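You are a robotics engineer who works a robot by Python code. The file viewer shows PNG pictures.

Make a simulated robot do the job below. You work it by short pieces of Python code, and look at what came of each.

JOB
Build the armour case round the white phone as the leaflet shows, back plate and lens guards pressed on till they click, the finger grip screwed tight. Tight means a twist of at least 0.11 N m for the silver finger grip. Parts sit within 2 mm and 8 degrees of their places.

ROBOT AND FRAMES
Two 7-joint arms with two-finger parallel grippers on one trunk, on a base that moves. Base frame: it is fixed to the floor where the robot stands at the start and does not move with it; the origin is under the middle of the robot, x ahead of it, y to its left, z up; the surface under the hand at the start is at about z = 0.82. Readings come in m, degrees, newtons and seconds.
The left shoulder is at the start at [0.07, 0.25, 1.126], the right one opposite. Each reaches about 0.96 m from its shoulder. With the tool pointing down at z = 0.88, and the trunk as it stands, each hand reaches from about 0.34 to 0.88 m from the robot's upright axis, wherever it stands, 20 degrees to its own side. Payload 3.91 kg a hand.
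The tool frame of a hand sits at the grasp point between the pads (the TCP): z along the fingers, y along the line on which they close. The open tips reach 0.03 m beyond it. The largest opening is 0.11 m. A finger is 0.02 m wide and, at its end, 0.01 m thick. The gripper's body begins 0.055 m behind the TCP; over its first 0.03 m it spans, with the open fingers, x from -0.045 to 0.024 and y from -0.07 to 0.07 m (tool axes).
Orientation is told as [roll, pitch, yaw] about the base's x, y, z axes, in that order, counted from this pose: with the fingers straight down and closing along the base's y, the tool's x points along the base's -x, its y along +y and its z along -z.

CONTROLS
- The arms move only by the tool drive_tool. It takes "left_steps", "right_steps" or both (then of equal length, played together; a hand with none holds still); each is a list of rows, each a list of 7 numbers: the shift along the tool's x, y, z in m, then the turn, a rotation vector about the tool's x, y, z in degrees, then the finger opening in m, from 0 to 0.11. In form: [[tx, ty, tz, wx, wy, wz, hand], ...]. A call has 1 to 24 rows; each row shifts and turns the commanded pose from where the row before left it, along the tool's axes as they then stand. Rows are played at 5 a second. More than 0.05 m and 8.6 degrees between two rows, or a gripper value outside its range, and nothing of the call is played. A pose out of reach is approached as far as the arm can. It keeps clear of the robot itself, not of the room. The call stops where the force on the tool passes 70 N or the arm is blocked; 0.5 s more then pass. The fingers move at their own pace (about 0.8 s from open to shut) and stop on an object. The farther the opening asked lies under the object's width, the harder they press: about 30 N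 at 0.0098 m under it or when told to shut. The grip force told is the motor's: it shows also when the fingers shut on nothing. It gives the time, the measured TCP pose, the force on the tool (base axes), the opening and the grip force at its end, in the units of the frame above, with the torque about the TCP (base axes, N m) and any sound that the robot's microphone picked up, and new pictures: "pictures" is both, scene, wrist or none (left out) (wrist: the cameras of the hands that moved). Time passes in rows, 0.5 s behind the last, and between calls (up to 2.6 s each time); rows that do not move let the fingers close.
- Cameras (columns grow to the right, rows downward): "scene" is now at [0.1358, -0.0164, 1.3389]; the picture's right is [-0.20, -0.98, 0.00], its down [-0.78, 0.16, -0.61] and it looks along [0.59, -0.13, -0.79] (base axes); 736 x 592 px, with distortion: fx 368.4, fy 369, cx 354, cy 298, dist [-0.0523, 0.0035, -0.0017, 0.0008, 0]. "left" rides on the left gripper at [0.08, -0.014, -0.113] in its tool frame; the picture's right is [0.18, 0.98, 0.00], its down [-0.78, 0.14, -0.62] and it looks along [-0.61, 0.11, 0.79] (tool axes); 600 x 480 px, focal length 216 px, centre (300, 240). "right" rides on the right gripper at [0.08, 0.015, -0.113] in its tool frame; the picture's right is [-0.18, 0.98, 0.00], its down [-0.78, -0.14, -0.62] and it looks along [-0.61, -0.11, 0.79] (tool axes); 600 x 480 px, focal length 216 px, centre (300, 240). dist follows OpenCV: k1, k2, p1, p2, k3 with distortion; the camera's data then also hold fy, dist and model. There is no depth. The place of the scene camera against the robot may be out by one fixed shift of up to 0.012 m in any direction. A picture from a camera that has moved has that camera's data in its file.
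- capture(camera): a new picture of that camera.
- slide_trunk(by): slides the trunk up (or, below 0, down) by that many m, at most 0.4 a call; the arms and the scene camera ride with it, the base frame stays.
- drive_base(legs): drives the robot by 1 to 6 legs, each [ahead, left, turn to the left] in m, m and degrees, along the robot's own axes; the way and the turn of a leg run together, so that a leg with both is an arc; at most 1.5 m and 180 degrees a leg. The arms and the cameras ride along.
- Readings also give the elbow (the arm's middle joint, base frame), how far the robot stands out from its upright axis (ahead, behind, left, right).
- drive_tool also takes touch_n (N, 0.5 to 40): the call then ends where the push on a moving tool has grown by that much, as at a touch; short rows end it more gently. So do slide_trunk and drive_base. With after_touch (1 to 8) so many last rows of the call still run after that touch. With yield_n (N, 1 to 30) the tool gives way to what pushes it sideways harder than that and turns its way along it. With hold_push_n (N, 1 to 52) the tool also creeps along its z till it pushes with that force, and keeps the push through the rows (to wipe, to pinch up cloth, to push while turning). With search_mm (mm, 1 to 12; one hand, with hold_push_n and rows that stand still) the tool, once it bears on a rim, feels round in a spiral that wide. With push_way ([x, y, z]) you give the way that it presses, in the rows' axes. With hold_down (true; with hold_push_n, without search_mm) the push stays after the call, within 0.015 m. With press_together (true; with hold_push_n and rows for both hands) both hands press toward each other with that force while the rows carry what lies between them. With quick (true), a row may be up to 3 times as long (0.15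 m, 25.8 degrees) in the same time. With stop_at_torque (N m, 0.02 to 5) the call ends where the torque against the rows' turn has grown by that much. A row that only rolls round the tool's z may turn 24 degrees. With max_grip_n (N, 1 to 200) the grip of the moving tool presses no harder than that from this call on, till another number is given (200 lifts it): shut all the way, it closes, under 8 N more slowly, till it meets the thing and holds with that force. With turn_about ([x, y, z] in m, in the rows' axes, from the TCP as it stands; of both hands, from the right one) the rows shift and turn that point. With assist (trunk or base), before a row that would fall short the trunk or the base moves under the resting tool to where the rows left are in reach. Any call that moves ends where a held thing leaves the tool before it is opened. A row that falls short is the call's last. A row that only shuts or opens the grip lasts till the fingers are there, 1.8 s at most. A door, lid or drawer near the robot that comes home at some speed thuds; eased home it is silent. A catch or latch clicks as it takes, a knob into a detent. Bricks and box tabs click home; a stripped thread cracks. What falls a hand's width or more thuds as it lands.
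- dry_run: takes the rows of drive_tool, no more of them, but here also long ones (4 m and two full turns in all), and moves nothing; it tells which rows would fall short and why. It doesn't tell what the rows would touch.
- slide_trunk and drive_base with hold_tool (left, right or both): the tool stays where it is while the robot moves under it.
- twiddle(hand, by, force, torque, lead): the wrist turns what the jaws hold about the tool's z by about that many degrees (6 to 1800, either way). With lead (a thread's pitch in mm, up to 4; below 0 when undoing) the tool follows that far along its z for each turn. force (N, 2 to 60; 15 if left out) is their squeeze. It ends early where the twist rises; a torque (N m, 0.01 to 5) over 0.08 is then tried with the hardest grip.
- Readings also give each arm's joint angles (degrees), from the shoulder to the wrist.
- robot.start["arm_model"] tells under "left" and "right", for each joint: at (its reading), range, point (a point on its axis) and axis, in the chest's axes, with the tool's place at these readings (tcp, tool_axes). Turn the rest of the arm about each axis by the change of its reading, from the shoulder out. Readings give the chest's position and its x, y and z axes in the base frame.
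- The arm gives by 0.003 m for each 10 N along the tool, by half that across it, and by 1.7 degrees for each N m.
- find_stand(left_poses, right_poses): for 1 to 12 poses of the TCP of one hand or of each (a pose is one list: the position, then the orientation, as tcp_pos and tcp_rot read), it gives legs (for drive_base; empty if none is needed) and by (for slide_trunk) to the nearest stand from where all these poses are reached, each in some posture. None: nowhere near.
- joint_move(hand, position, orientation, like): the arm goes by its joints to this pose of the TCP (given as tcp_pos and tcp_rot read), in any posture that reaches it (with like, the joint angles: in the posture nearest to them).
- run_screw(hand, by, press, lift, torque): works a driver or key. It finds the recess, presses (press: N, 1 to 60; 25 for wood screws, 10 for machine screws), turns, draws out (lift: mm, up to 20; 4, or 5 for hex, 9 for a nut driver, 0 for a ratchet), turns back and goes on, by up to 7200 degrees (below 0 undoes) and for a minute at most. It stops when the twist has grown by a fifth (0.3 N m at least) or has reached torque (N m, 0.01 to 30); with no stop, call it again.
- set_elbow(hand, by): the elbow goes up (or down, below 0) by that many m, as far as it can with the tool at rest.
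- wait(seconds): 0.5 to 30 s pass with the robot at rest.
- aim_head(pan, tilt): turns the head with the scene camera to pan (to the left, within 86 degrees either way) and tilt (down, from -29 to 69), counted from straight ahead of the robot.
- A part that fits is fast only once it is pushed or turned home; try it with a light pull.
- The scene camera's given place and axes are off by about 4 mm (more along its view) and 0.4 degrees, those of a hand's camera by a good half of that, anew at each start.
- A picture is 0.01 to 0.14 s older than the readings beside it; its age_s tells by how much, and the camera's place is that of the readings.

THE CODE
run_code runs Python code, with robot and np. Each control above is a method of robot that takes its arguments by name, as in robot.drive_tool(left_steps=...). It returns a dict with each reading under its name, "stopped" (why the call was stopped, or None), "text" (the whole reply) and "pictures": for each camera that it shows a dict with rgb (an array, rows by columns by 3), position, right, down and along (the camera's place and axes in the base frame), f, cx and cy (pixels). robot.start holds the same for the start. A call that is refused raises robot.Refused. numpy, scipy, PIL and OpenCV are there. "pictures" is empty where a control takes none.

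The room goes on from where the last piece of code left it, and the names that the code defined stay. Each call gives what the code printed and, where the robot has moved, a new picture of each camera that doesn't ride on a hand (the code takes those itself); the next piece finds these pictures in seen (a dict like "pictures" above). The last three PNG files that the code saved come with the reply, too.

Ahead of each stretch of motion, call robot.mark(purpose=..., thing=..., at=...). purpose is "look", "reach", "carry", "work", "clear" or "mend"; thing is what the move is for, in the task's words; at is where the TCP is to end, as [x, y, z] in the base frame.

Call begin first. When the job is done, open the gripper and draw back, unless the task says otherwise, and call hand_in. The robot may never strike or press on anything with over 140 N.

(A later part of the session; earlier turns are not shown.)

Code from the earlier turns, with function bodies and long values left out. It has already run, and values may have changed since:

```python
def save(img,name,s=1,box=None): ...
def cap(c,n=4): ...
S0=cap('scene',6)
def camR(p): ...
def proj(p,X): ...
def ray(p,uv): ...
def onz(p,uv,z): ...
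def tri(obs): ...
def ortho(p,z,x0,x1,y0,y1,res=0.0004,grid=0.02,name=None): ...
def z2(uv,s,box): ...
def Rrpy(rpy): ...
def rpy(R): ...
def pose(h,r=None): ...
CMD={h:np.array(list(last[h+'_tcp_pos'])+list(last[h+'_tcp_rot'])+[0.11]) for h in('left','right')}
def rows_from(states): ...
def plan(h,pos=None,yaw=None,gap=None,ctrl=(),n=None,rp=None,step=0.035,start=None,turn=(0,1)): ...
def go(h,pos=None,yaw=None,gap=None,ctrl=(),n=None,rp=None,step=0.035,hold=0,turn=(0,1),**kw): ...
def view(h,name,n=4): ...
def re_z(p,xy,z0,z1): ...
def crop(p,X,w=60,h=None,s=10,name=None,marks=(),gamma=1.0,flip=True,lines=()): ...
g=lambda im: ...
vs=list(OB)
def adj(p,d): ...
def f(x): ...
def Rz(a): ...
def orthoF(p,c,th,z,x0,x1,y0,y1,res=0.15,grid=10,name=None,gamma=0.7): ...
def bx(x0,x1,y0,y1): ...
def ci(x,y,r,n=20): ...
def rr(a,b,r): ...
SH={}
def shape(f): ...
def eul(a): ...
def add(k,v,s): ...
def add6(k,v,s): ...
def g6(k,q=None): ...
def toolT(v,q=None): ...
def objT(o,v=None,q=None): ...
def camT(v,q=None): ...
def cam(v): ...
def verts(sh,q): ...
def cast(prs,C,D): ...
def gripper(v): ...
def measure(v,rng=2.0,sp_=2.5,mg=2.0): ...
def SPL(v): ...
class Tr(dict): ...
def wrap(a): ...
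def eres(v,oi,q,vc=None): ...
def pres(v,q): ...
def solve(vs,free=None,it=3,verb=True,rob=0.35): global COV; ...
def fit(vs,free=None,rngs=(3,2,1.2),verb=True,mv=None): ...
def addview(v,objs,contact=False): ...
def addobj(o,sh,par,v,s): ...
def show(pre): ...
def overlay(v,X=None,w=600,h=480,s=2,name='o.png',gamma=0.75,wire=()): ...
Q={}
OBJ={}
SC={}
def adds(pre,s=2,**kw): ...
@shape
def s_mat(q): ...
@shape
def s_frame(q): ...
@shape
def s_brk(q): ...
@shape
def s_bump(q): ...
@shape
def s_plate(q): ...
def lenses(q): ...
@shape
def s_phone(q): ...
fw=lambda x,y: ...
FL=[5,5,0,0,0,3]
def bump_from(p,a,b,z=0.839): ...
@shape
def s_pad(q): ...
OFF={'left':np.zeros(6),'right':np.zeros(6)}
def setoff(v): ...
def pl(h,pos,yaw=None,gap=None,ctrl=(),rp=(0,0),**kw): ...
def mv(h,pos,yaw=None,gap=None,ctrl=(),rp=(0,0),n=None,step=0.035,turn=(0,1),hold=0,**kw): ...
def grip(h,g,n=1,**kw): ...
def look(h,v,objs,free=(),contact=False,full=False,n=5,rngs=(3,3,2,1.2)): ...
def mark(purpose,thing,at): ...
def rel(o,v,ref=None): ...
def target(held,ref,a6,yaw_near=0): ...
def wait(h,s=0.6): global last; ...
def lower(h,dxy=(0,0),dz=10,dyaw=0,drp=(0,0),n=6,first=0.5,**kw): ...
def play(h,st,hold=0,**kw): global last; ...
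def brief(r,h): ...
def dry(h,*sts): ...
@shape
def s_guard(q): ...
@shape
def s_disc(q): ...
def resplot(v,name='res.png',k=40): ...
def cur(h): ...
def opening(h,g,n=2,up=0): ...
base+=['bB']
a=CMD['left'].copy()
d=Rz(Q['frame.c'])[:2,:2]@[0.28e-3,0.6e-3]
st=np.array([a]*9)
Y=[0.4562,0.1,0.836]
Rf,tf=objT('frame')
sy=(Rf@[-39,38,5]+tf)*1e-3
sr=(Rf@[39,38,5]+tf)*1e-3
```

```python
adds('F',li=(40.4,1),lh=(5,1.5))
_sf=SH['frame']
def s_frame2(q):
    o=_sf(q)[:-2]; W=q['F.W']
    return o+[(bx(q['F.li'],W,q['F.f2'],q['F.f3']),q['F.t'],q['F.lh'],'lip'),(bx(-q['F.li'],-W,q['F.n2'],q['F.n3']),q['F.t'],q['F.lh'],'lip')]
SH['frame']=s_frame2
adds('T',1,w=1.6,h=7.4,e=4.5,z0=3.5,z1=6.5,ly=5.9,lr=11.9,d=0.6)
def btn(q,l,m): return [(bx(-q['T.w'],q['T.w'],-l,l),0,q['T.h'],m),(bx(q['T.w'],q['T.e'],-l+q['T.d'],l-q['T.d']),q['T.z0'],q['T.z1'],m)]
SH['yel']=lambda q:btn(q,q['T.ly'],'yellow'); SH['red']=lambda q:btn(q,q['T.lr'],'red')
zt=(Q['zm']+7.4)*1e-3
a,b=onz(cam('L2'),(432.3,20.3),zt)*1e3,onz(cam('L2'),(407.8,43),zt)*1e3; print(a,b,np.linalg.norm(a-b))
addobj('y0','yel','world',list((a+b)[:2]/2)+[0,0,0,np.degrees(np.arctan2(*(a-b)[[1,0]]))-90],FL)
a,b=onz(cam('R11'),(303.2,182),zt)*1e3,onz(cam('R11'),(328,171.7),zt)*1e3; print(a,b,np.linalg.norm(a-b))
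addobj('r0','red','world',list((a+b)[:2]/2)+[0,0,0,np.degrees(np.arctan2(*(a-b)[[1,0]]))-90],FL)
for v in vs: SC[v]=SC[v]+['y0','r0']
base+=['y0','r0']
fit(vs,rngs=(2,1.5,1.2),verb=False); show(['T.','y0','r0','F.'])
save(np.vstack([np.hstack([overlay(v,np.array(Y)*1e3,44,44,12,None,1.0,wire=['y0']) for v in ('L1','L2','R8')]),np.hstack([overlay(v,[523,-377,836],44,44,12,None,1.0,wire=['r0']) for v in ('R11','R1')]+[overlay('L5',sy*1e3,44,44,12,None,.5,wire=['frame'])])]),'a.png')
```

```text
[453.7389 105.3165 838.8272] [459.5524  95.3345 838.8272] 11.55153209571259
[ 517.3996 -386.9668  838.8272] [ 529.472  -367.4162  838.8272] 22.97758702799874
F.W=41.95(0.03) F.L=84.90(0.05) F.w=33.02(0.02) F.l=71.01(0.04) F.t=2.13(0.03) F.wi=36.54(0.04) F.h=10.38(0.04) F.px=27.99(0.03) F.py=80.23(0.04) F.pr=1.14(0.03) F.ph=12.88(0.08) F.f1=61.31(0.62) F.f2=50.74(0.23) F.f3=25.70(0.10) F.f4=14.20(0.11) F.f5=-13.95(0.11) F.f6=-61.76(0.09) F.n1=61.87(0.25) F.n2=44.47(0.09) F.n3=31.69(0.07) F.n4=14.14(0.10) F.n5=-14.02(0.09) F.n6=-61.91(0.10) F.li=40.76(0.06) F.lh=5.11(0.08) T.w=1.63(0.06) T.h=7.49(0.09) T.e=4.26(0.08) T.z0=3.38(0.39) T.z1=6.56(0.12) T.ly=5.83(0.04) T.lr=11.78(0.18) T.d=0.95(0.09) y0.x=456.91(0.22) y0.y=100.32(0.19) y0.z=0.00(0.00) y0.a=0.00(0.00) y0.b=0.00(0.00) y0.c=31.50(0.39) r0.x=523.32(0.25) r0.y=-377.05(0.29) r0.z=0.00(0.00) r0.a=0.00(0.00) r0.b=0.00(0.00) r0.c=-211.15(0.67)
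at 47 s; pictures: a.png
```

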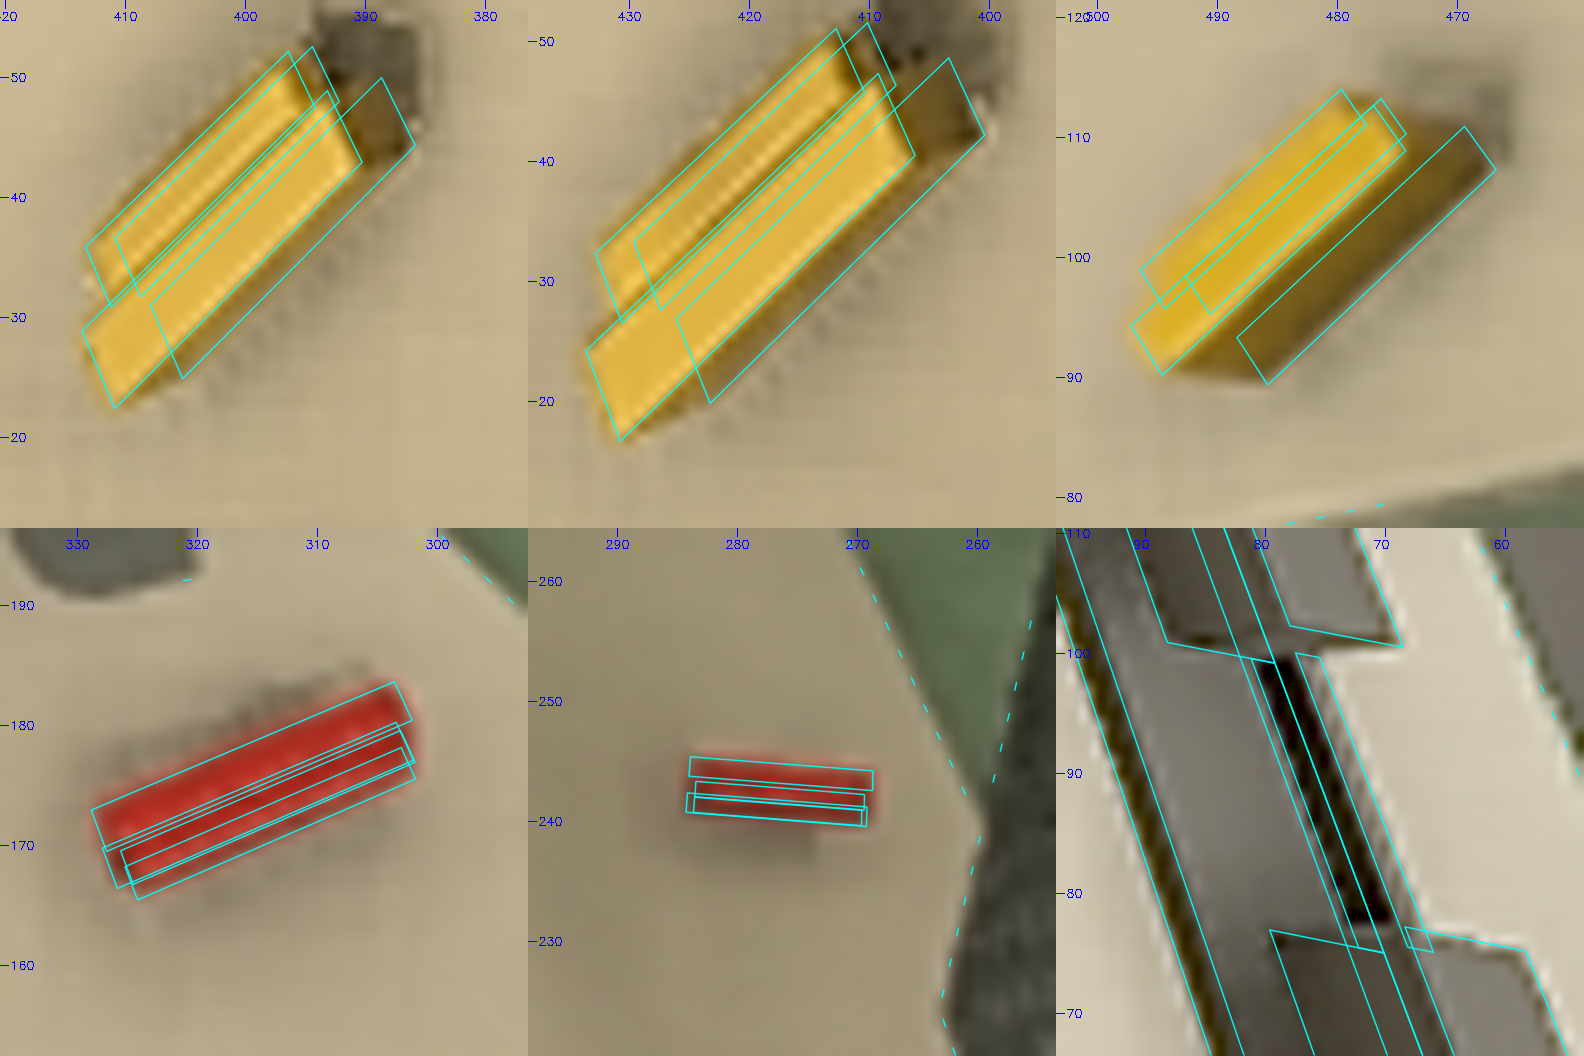

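```python
R,t=objT('y0'); T=R@[0,0,35.2]+t
p0=cur('left'); s0=opening('left',0.083)
mark('reach','yellow button',T)
s1=pl('left',T+[0,0,10],Q['y0.c'],0.022,ctrl=[p0+[0,0,60],T+[0,0,45]],start=s0[-1],step=0.03,turn=(0.25,0.9))
r=play('left',np.vstack([s0,s1[1:]]),hold=2)
addobj('ph','phone','frame',[0,0.3,2.55,0,0,0.2],[.5,.5,.5,.3,.3,.5]); base+=['ph']
look('left','L11',base,free=['ph'],full=True); show(['ph.','y0','T.','zm','heleft','G.']); print(rel('y0','L11'))
overlay('L11',X=[300,190],w=600,h=220,s=2.5,name='a.png',gamma=0.9);
overlay('L11',X=[300,200],w=70,h=60,s=14,name='b.png',gamma=1,wire=['y0']);
```

```text
t 50.7 stop None | pos [0.4562, 0.1003, 0.8756] rot [0.0, 0.3, 31.4] F [0.2, 0.4, 0.9] M [-0.02, 0.01, -0.01] gap 0.0224 grip 0.0
   > left_mean force: [-0.03, 0.08, -0.19]
   > right_mean force: [0.1, 0.21, 0.02]
   > left joints allow a turn about the tool's z of: [290.0, -60.0]
   cmd [ 0.4579  0.0999  0.8754  0.0711  0.1181 31.2784  0.022 ] joints [75.4, 35.9, -83.6, 121.0, 78.7, -93.9, 115.5]
L11 tcp [0.4562 0.1003 0.8756] [ 0.   0.3 31.4] cam in tool [  79.3826  -13.532  -113.1859] along [-0.6061  0.1104  0.7877] right [ 0.1789  0.9839 -0.0003]
L11 mat:248/0.36 frame:39/0.22 brk:67/0.18 bA:138/0.10 d0:85/0.16 y0:19/0.16 ph:202/0.17 fp:19/0.16 fm:14/0.40
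L11 true [456.63 101.14 875.3    0.05   0.25  31.42] true-cmd [-1.26  1.27 -0.13 -0.02  0.13  0.14] true-read [ 0.43  0.84 -0.3   0.05 -0.05  0.02]
heleft.x=-80.59(0.21) heleft.y=-16.13(0.18) heleft.z=112.89(0.24) heleft.a=-0.16(0.05) heleft.b=0.16(0.07) heleft.c=0.02(0.06) zm=831.45(0.21) G.a=9.68(0.15) G.d=0.58(0.08) G.z=30.10(0.26) T.w=1.63(0.05) T.h=7.49(0.09) T.e=4.25(0.08) T.z0=3.40(0.38) T.z1=6.58(0.11) T.ly=5.83(0.04) T.lr=11.79(0.18) T.d=0.95(0.08) y0.x=456.85(0.20) y0.y=100.26(0.18) y0.z=0.00(0.00) y0.a=0.00(0.00) y0.b=0.00(0.00) y0.c=31.55(0.38) ph.x=0.23(0.27) ph.y=0.38(0.19) ph.z=2.75(0.32) ph.a=-0.15(0.22) ph.b=-0.04(0.19) ph.c=0.17(0.23)
[ -0.0785  -0.9068 -43.8477  -0.0511  -0.2526   0.1348]
at 51 s; pictures: scene, a.png, b.png
```

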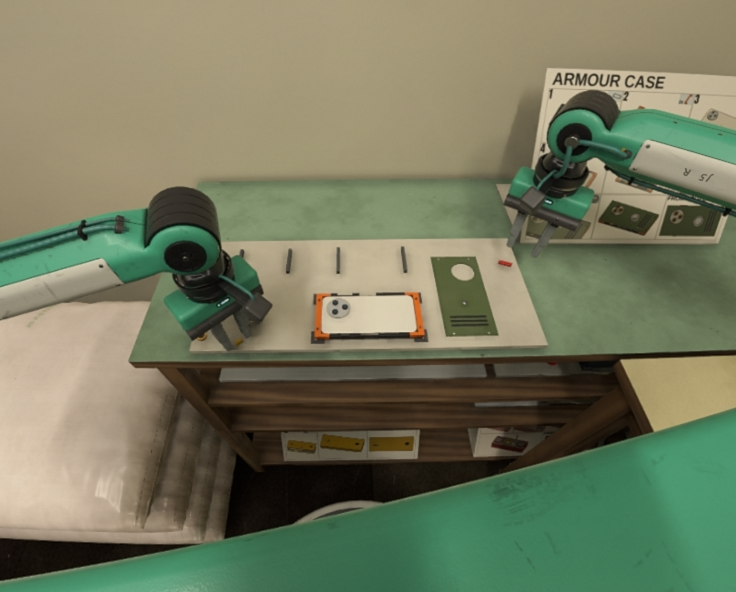

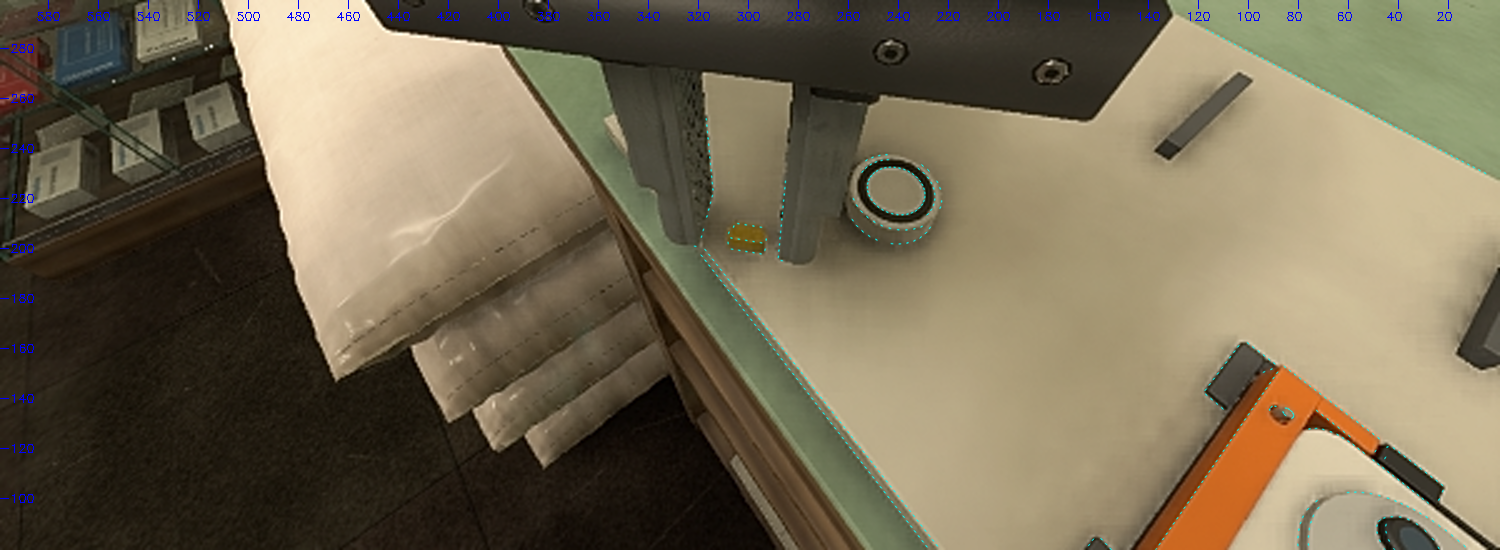

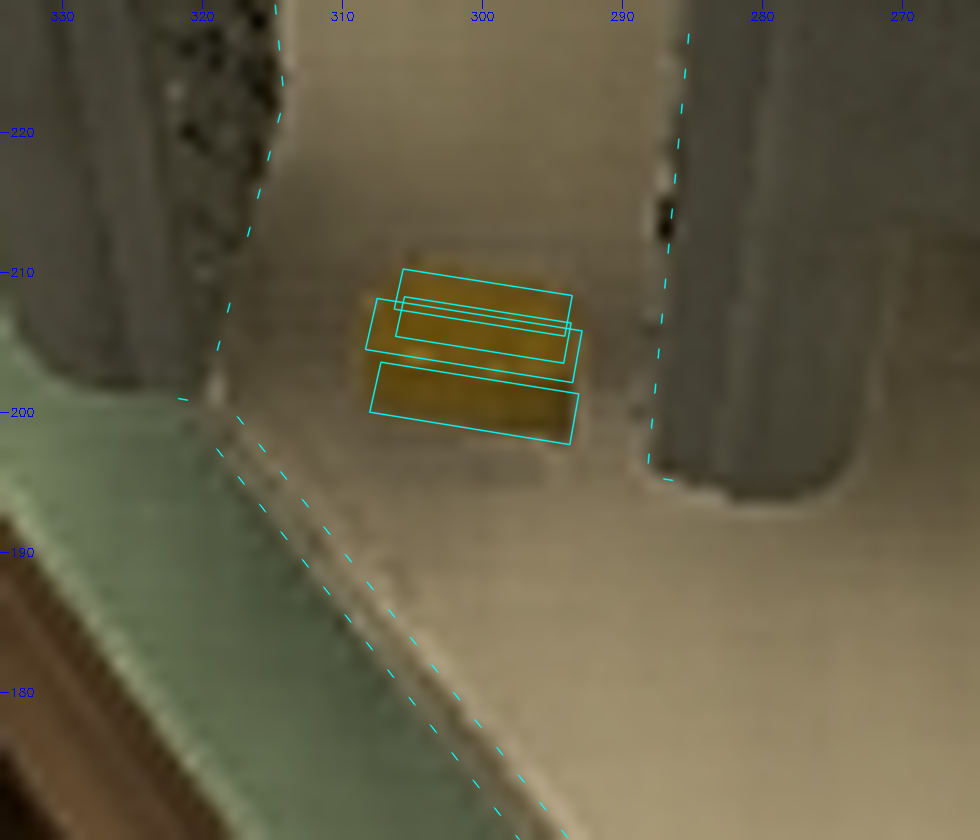

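```python
R,t=objT('y0'); T=R@[0.5,0,35.0]+t
r=mv('left',T,Q['y0.c'],0.0175,n=3,ctrl=[T+[0,0,5]],hold=1)
look('left','L12',base,full=True,rngs=(3,2,1.2)); print(rel('y0','L12'))
```

```text
t 51.6 stop None | pos [0.4574, 0.1002, 0.8683] rot [-0.3, -0.2, 31.4] F [0.0, -1.0, 0.0] M [-0.01, 0.01, 0.0] gap 0.0186 grip 0.0
   > left joints allow a turn about the tool's z of: [290.0, -60.0]
   cmd [ 0.4585  0.0992  0.8666  0.0206 -0.1347 31.4129  0.0175] joints [74.7, 35.5, -84.1, 120.7, 77.4, -93.4, 115.6]
L12 tcp [0.4574 0.1002 0.8683] [-0.3 -0.2 31.4] cam in tool [  80.6179  -15.4608 -112.8027] along [-0.604   0.1118  0.7891] right [ 0.1787  0.9839 -0.0027]
L12 mat:260/0.18 frame:53/0.23 brk:72/0.16 bA:150/0.10 d0:86/0.21 y0:21/0.28 ph:198/0.16 fp:20/0.21 fm:14/0.26
L12 true [457.5   98.85 867.96  -0.24  -0.13  31.42] true-cmd [-1.04 -0.4   1.38 -0.26  0.    0.01] true-read [ 0.1  -1.35 -0.34  0.06  0.07  0.02]
[  0.1418   1.8202 -36.4573   0.239    0.1322   0.1251]
at 52 s; pictures: scene
```

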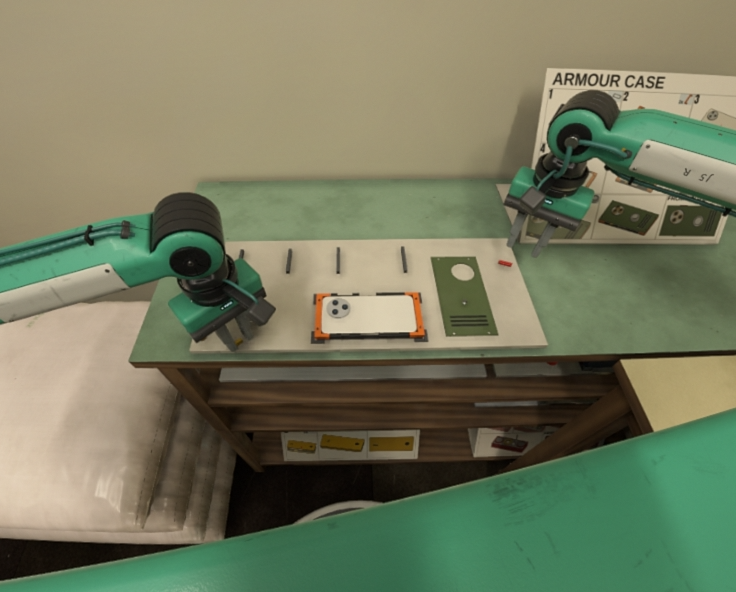

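```python
def nudge(h,d,drot=(0,0,0),hold=2,n=1,**kw):
    a=CMD[h].copy(); b=a.copy(); b[:3]+=Rz(a[5])@np.array(d,float)*1e-3; b[3:6]+=drot
    return play(h,np.linspace(a,b,n+1),hold,**kw)
r=nudge('left',[0,1.1,-1.35])
look('left','L13',base,rngs=(3,2,1.2)); print(rel('y0','L13'))
```

```text
t 52.3 stop None | pos [0.4574, 0.1005, 0.8663] rot [-0.3, -0.2, 31.4] F [-0.2, 0.2, -0.1] M [-0.02, 0.0, 0.03] gap 0.0186 grip 0.0
   > left_mean force: [-0.05, -0.01, -0.19]
   > right_mean force: [0.17, 0.23, 0.2]
   > left joints allow a turn about the tool's z of: [290.0, -60.0]
   cmd [ 0.458   0.1002  0.8652  0.0206 -0.1347 31.4129  0.0175] joints [74.6, 35.7, -84.2, 120.6, 77.3, -93.2, 115.3]
L13 tcp [0.4574 0.1005 0.8663] [-0.3 -0.2 31.4] cam in tool [  80.4729  -14.8492 -113.7054] along [-0.6032  0.1122  0.7897] right [ 0.1802  0.9836 -0.0021]
L13 mat:260/0.14 frame:51/0.23 brk:74/0.15 bA:147/0.10 d0:92/0.18 y0:22/0.21 ph:195/0.17 fp:21/0.19 fm:13/0.31
L13 true [457.88 100.15 866.57  -0.24  -0.14  31.45] true-cmd [-0.09 -0.03  1.34 -0.26 -0.01  0.03] true-read [ 0.48 -0.35  0.27  0.06  0.06  0.05]
[ -0.8615   0.9024 -35.0672   0.2439   0.1434   0.0991]
at 52 s; pictures: scene
```

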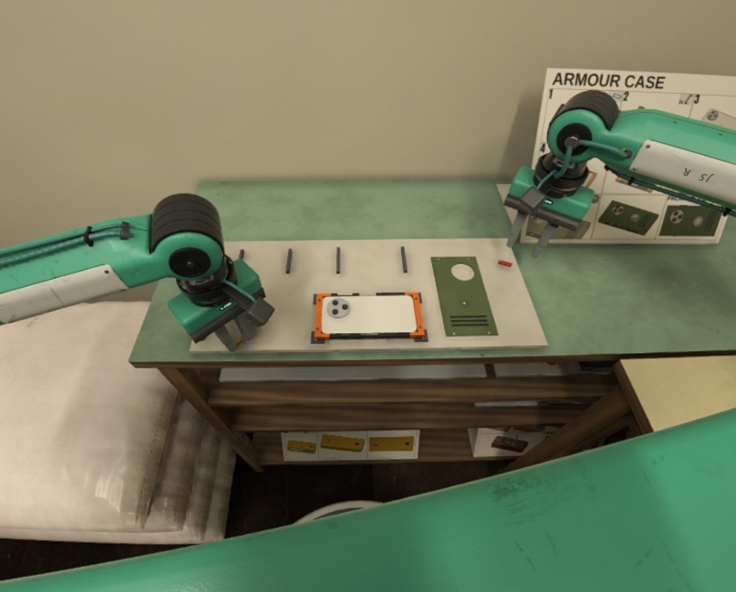

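```python
r=grip('left',0.0,n=2,max_grip_n=7)
base.remove('y0')
a=rel('y0','L13'); a[1]=0
addobj('yh0','yel','tool',a,[.5,.3,.2,1,3,2])
look('left','L14',base+['yh0'],free=['yh0'],rngs=(3,2,1.2)); show(['yh0']); print(rel('y0','L14'))
save(np.hstack([overlay('L14',X=[300,210],w=50,h=50,s=14,name=None,gamma=.7,wire=['yh0']),crop(cam('L14'),[300,210],50,50,14,gamma=.7)]),'a.png')
```

```text
t 53.5 stop None | pos [0.459, 0.1, 0.868] rot [0.0, 0.1, 31.4] F [-0.3, 0.0, 0.0] M [-0.02, -0.01, 0.01] gap 0.0114 grip 8.3
   > left_mean force: [-0.03, 0.0, 0.03]
   > right_mean force: [0.04, -0.02, -0.21]
   > left joints allow a turn about the tool's z of: [290.0, -60.0]
   cmd [ 0.458   0.1002  0.8652  0.0206 -0.1347 31.4129  0.    ] joints [74.7, 35.6, -84.2, 120.5, 77.5, -93.4, 115.3]
L14 tcp [0.459 0.1   0.868] [ 0.   0.1 31.4] cam in tool [  81.7954  -13.3391 -111.8574] along [-0.6058  0.1085  0.7882] right [0.1778 0.9841 0.0013]
L14 mat:272/0.22 frame:51/0.21 brk:75/0.14 bA:147/0.07 d0:94/0.16 ph:196/0.17 yh0:13/0.22 fp:16/0.15 fm:12/0.36
L14 true [458.1   99.88 867.09  -0.06   0.    31.37] true-cmd [ 0.13 -0.3   1.86 -0.08  0.14 -0.04] true-read [-0.9  -0.12 -0.91 -0.06 -0.1  -0.03]
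yh0.x=-1.15(0.27) yh0.y=0.00(0.30) yh0.z=-35.09(0.20) yh0.a=0.27(1.00) yh0.b=-0.10(2.40) yh0.c=-0.13(1.88)
[ -0.8185   1.1286 -35.5947   0.0555  -0.004    0.1758]
at 54 s; pictures: scene, a.png
```

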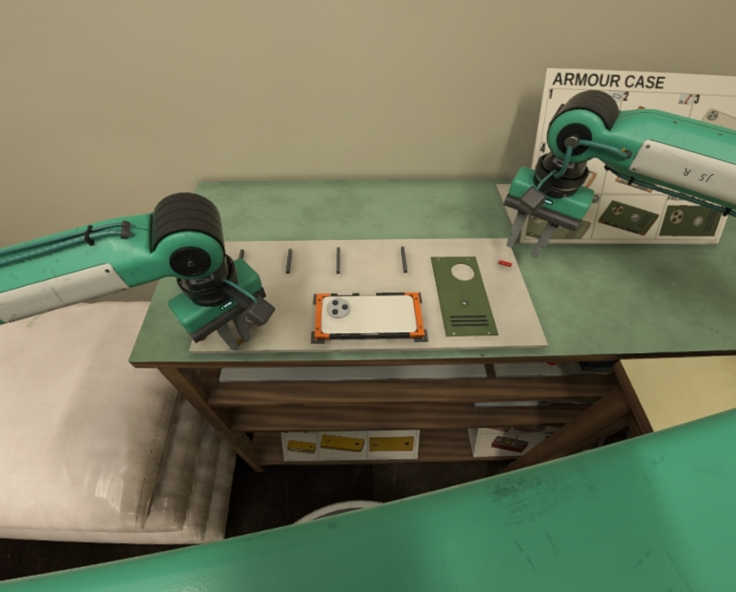

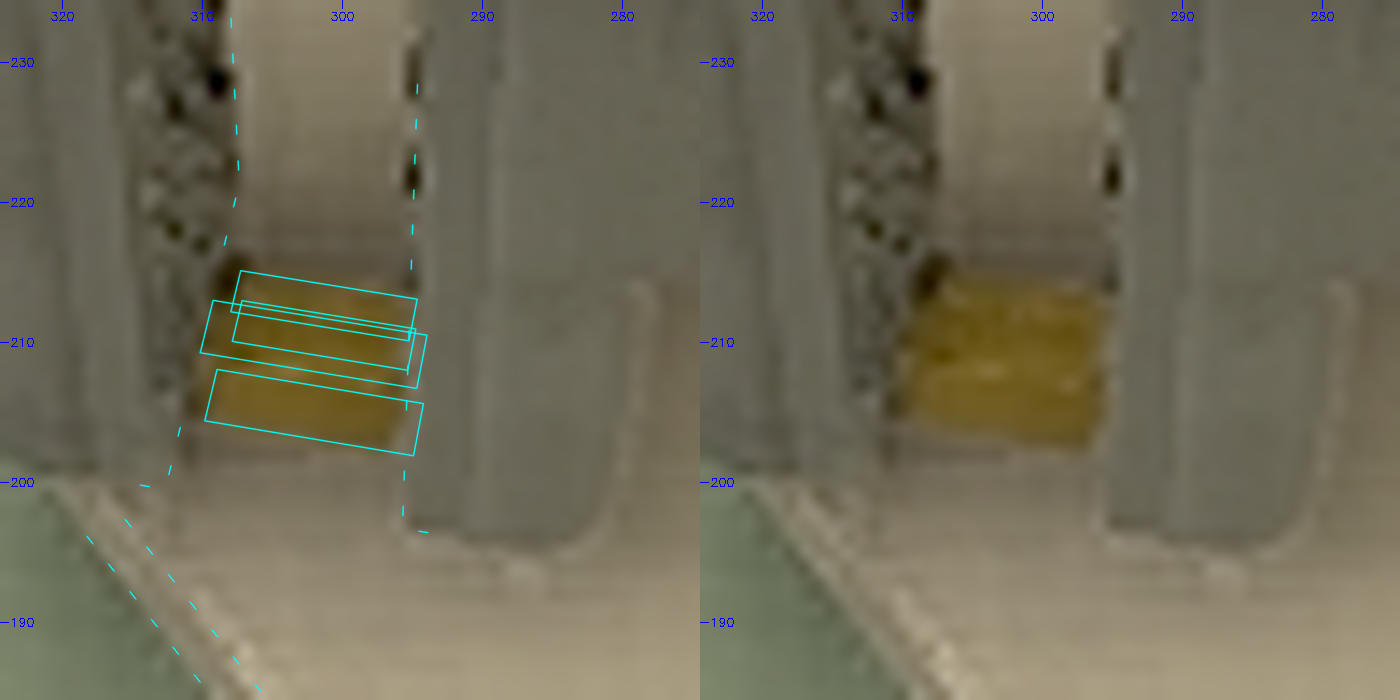

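```python
addobj('yh','yel','tool',[-0.85,0,-35.45,0.1,0,0.1],[.25,.15,.25,1,3,1.5])
OFF['left']=np.array([-0.7,0.8,1.3,-0.05,0,0])
T,e=target('yh','frame',[-38.35,38.05,14.5,0,0,180],-190); print(T,e)
mark('carry','yellow button into the near slot',T-[0,0,9.5])
a=g6('L14')[:3]
st=pl('left',T,e[2],ctrl=[a+[0,0,55],T+[0,0,40]],turn=(0.05,0.95)); dry('left',st)
r=play('left',st,hold=3)
look('left','L15',base+['yh'],free=['yh','ph'],full=True); show(['yh.','ph.'])
print(rel('yh','L15','frame'))
overlay('L15',X=[300,150],w=400,h=260,s=3.5,name='a.png',gamma=0.8);
save(np.hstack([overlay('L15',X=[300,205],w=50,h=50,s=14,name=None,gamma=.7,wire=['yh']),crop(cam('L15'),[300,205],50,50,14,gamma=.7)]),'b.png')
```

```text
[432.439  -61.9318 881.444 ] [  -0.1      -0.0002 -191.2182]
29 every row is in reach
t 60.4 stop None | pos [0.4325, -0.0626, 0.8814] rot [0.1, 0.2, 168.8] F [0.0, -1.1, -0.3] M [0.03, -0.02, 0.02] gap 0.0114 grip 8.4
   > left_mean force: [0.18, -0.13, -0.05]
   > right_mean force: [0.35, 0.17, -0.12]
   > left joints allow a turn about the tool's z of: [80.0, -270.0]
   cmd [   0.4331   -0.0627    0.8801    0.05      0.     -191.2182    0.    ] joints [83.7, 11.2, -92.3, 109.7, 82.5, -88.6, -92.6]
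L15 tcp [ 0.4325 -0.0626  0.8814] [  0.1   0.2 168.8] cam in tool [  79.2449  -13.9858 -114.0487] along [-0.6046  0.107   0.7893] right [0.1769 0.9842 0.0021]
L15 mat:213/0.34 frame:151/0.26 brk:96/0.14 plate0:302/0.11 bA:87/0.18 d0:128/0.36 bB:87/0.12 ph:230/0.12 yh:10/0.17 fp:13/0.28 fm:9/0.14
L15 true [432.39 -62.64 881.97   0.1    0.34 168.83] true-cmd [-0.75  0.09  1.83  0.05  0.34  0.05] true-read [-0.11 -0.04  0.57  0.    0.14  0.03]
ph.x=-0.08(0.06) ph.y=0.46(0.06) ph.z=2.84(0.09) ph.a=-0.04(0.07) ph.b=-0.03(0.08) ph.c=0.13(0.07) yh.x=-0.82(0.20) yh.y=0.00(0.15) yh.z=-35.43(0.24) yh.a=0.10(0.99) yh.b=1.82(1.89) yh.c=0.10(1.39)
[ -38.072    37.21     15.0541    0.2072    2.1568 -179.9465]
at 60 s; pictures: scene, a.png, b.png
```

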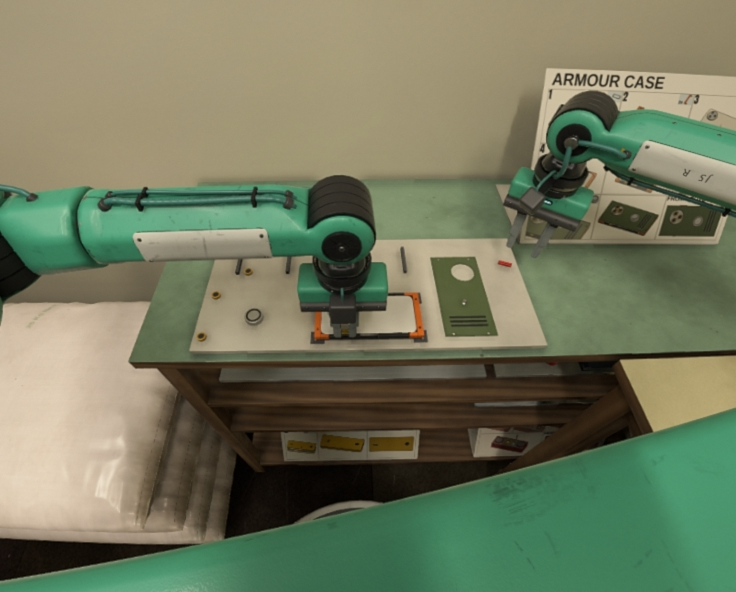

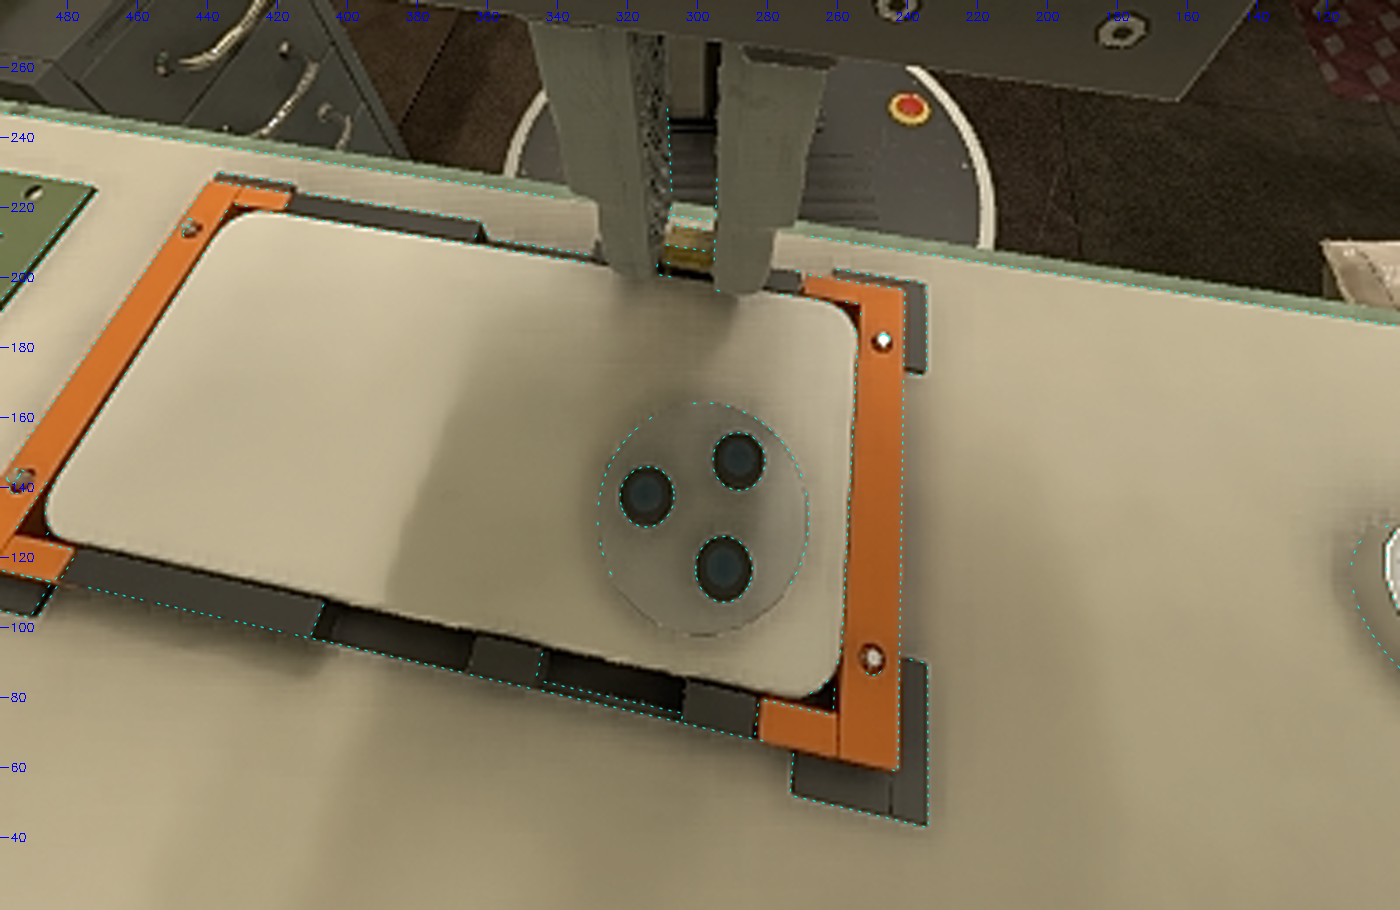

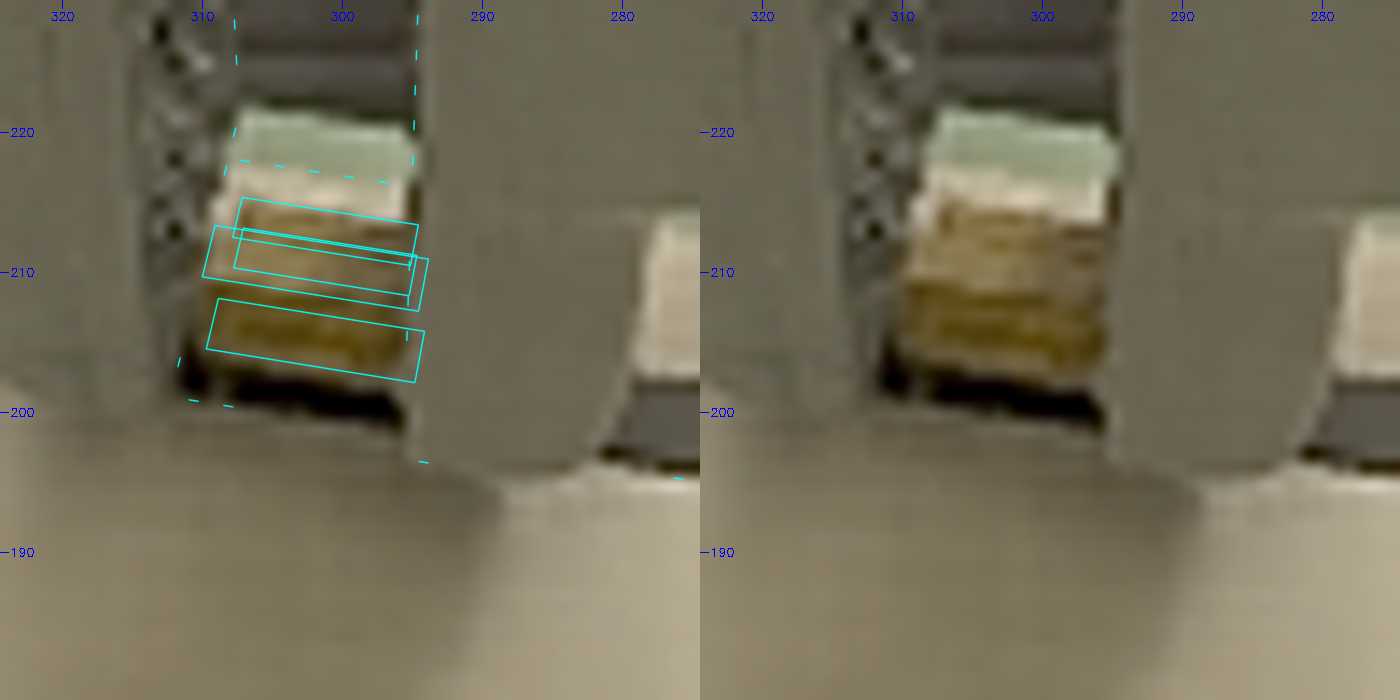

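```python
r=lower('left',(-0.35,0.7),3.7,n=2,first=2.2,hold=2)
look('left','L16',base+['yh'],rngs=(3,2,1.2)); print(rel('yh','L16','frame'))
```

```text
t 61.3 stop None | pos [0.4321, -0.0624, 0.8777] rot [0.1, 0.2, 168.8] F [-0.1, -0.5, -0.7] M [-0.03, 0.0, 0.02] gap 0.0114 grip 8.6
   > left_mean force: [-0.24, 0.25, -0.56]
   > right_mean force: [-0.4, 0.09, 0.4]
   > left joints allow a turn about the tool's z of: [80.0, -270.0]
   cmd [   0.4329   -0.062     0.8764    0.05      0.     -191.2182    0.    ] joints [84.1, 11.3, -93.2, 109.6, 82.6, -87.6, -92.5]
L16 tcp [ 0.4321 -0.0624  0.8777] [  0.1   0.2 168.8] cam in tool [  79.5763  -14.3592 -113.2482] along [-0.6049  0.1085  0.7889] right [0.1768 0.9842 0.0002]
L16 mat:211/0.36 frame:151/0.26 brk:102/0.13 plate0:294/0.11 bA:87/0.13 d0:135/0.33 bB:91/0.11 ph:231/0.12 yh:9/0.09 fp:12/0.28 fm:10/0.13
L16 true [432.62 -61.95 877.77   0.12   0.32 168.87] true-cmd [-0.31  0.03  1.33  0.07  0.32  0.09] true-read [0.52 0.45 0.07 0.02 0.12 0.07]
[ -37.9928   37.9297   10.8552    0.2211    2.1392 -179.9009]
at 61 s; pictures: scene
```

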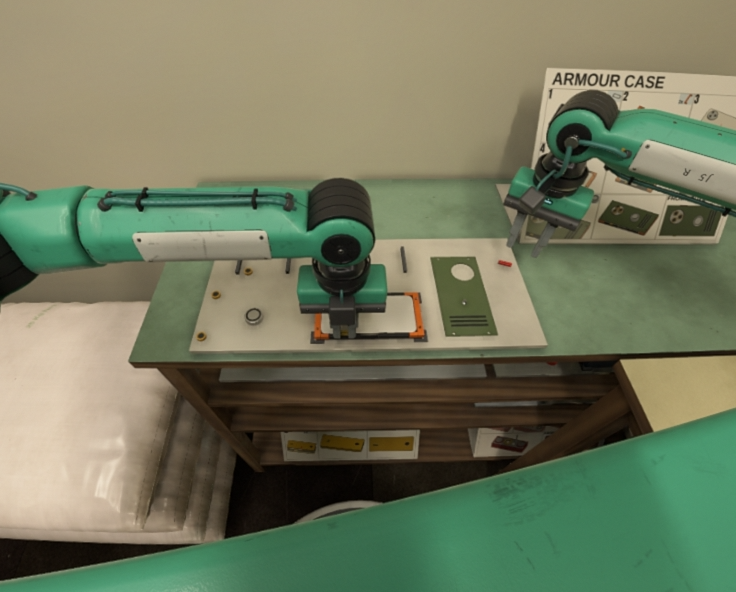

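```python
r=lower('left',(-0.25,0.05),5.7,n=4,first=1.4,touch_n=2.5)
look('left','L17',base+['yh'],rngs=(3,2,1.2)); print(rel('yh','L17','frame'))
save(np.hstack([overlay('L17',X=[300,205],w=50,h=50,s=14,name=None,gamma=.7,wire=['yh']),crop(cam('L17'),[300,205],50,50,14,gamma=.7)]),'b.png')
s=cap('scene',4); save(s['rgb'],'c.png',14,(310,305,390,355))
```

```text
t 62.3 stop stopped in row 3 (left hand): the force on the tool changed by as much as was asked; the commanded pose now lies on the row's line, as far along as the tool got | pos [0.4324, -0.062, 0.8774] rot [0.1, 0.2, 168.8] F [-0.8, 0.0, -0.4] M [-0.01, 0.02, -0.03] gap 0.0114 grip 7.7
   > left joints allow a turn about the tool's z of: [80.0, -270.0]
   cmd [   0.4329   -0.062     0.8761    0.05      0.     -191.2182    0.    ] joints [84.1, 11.4, -93.2, 109.7, 82.6, -87.6, -92.6]
L17 tcp [ 0.4324 -0.062   0.8774] [  0.1   0.2 168.8] cam in tool [  79.4778  -14.3399 -113.1485] along [-0.6048  0.1086  0.7889] right [0.1768 0.9842 0.0001]
L17 mat:211/0.37 frame:149/0.27 brk:102/0.12 plate0:290/0.11 bA:86/0.21 d0:132/0.32 bB:91/0.11 ph:237/0.11 yh:9/0.12 fp:15/0.24 fm:12/0.18
L17 true [432.88 -61.58 877.42   0.11   0.33 168.87] true-cmd [0.01 0.37 1.36 0.06 0.33 0.09] true-read [0.48 0.42 0.02 0.01 0.13 0.07]
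[ -37.8104   38.3403   10.5055    0.2197    2.1443 -179.9021]
at 62 s; pictures: scene, b.png, c.png
```

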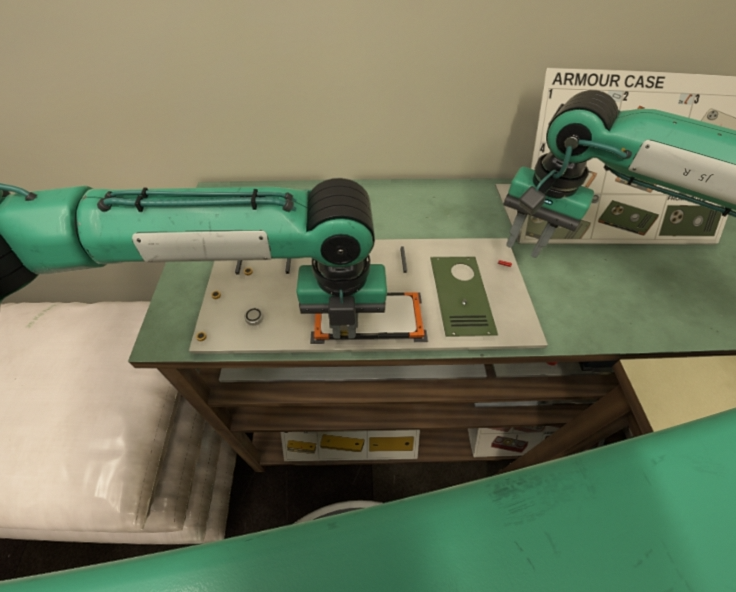

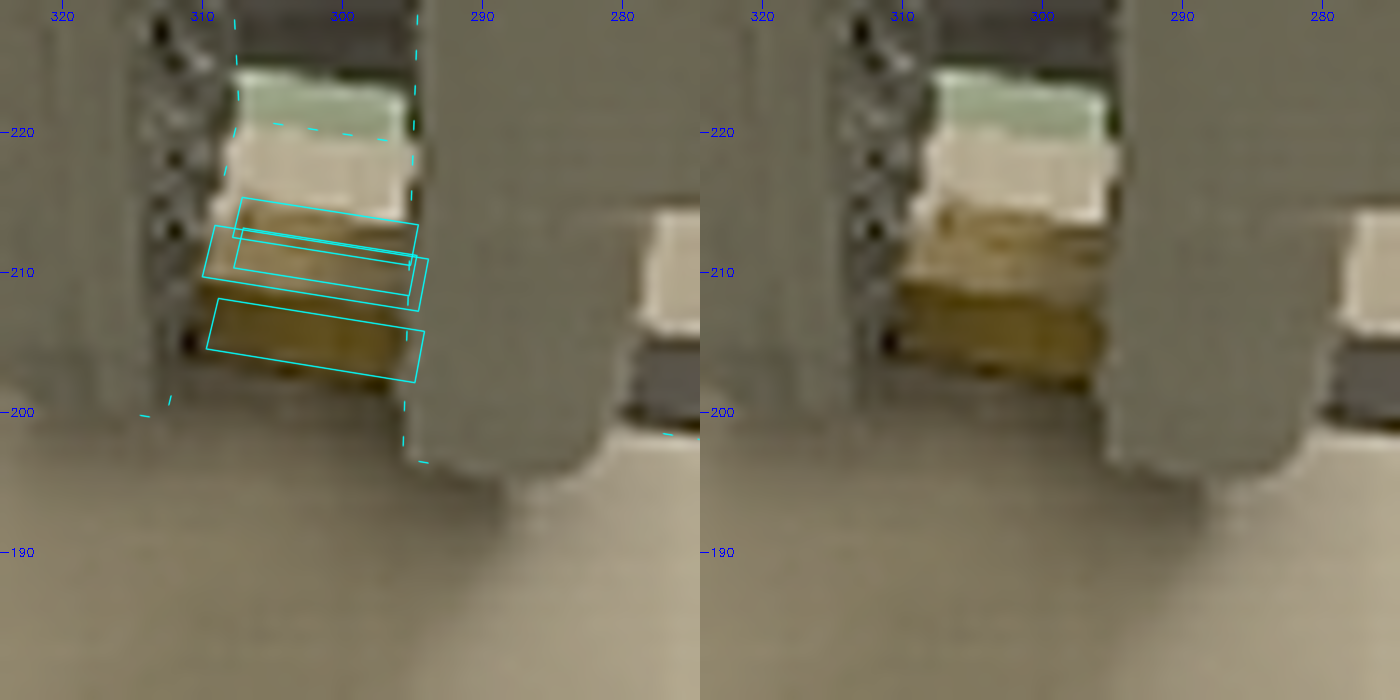

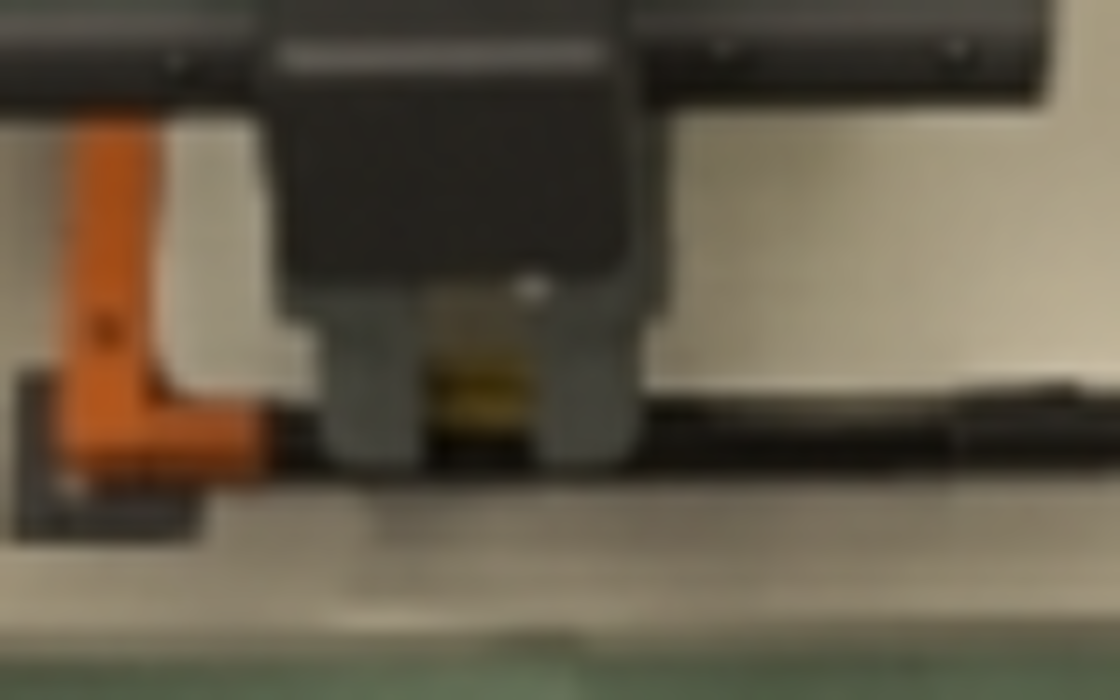

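```python
def newepoch(views,mapping):
    for v in views: SC[v]=[mapping.get(o,o) for o in SC[v]]
    base[:]=[mapping.get(o,o) for o in base]
addobj('fr2','frame','world',g6('frame'),[.7,.7,0,0,0,.4])
addobj('bA3','bump','fr2',[0,80.2,2.2,0,0,0],[.5,.5,.2,0,0,.5]); addobj('bB3','bump','fr2',[0.3,-80.1,2.2,0,0,180],[.5,.5,.2,0,0,.5]); OBJ['ph']=('phone','fr2')
nv=[v for v in vs if v[0]=='L' and int(v[1:])>=11]
newepoch(nv,{'frame':'fr2','bA':'bA3','bB':'bB3'})
fit(vs,rngs=(1.5,1.2),verb=3,mv=nv)
print(rel('fr2',None,'frame'),rel('fr2',None,'brk')); show(['bA3','bB3','ph.','yh.','F.n','F.f','F.h','heleft'])
for v in('L15','L16','L17'): print(rel('yh',v,'fr2'))
resplot('L17','a.png')
```

```text
L15 mat:213/0.33 fr2:152/0.13 brk:91/0.13 plate0:298/0.10 bA3:78/0.12 d0:128/0.26 bB3:76/0.05 ph:227/0.11 yh:9/0.15 fp:13/0.26 fm:9/0.13
L16 mat:211/0.31 fr2:150/0.13 brk:96/0.13 plate0:294/0.10 bA3:84/0.11 d0:134/0.26 bB3:79/0.06 ph:231/0.09 yh:9/0.06 fp:12/0.26 fm:10/0.14
L17 mat:213/0.33 fr2:149/0.15 brk:96/0.10 plate0:291/0.10 bA3:83/0.16 d0:132/0.25 bB3:79/0.06 ph:236/0.09 yh:9/0.10 fp:15/0.23 fm:12/0.18
[ 0.2562 -0.3826  0.      0.      0.      0.1   ] [ 0.4587 -0.3737  0.      0.      0.      0.0646]
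heleft.x=-80.82(0.17) heleft.y=-16.23(0.14) heleft.z=113.26(0.22) heleft.a=-0.12(0.04) heleft.b=0.15(0.06) heleft.c=0.03(0.05) F.h=10.39(0.04) F.f1=61.27(0.18) F.f2=50.50(0.09) F.f3=25.65(0.09) F.f4=14.17(0.11) F.f5=-13.96(0.08) F.f6=-61.84(0.08) F.n1=62.05(0.11) F.n2=44.44(0.09) F.n3=31.67(0.07) F.n4=14.10(0.10) F.n5=-14.02(0.08) F.n6=-61.94(0.10) ph.x=-0.26(0.04) ph.y=0.57(0.08) ph.z=2.84(0.08) ph.a=0.03(0.06) ph.b=0.05(0.08) ph.c=0.02(0.05) yh.x=-0.84(0.19) yh.y=-0.00(0.15) yh.z=-35.45(0.23) yh.a=0.13(0.98) yh.b=1.62(1.58) yh.c=0.01(1.25) bA3.x=-0.09(0.04) bA3.y=80.41(0.07) bA3.z=2.46(0.06) bA3.a=0.00(0.00) bA3.b=0.00(0.00) bA3.c=0.01(0.04) bB3.x=0.07(0.07) bB3.y=-80.13(0.15) bB3.z=2.30(0.14) bB3.a=0.00(0.00) bB3.b=0.00(0.00) bB3.c=180.01(0.08)
[-38.1975  37.4311  15.1145   0.1614   1.877  179.8322]
[-38.1299  38.158   10.9147   0.1766   1.8608 179.8808]
[-37.9527  38.5651  10.5635   0.1734   1.8656 179.8769]
at 62 s; pictures: a.png
```

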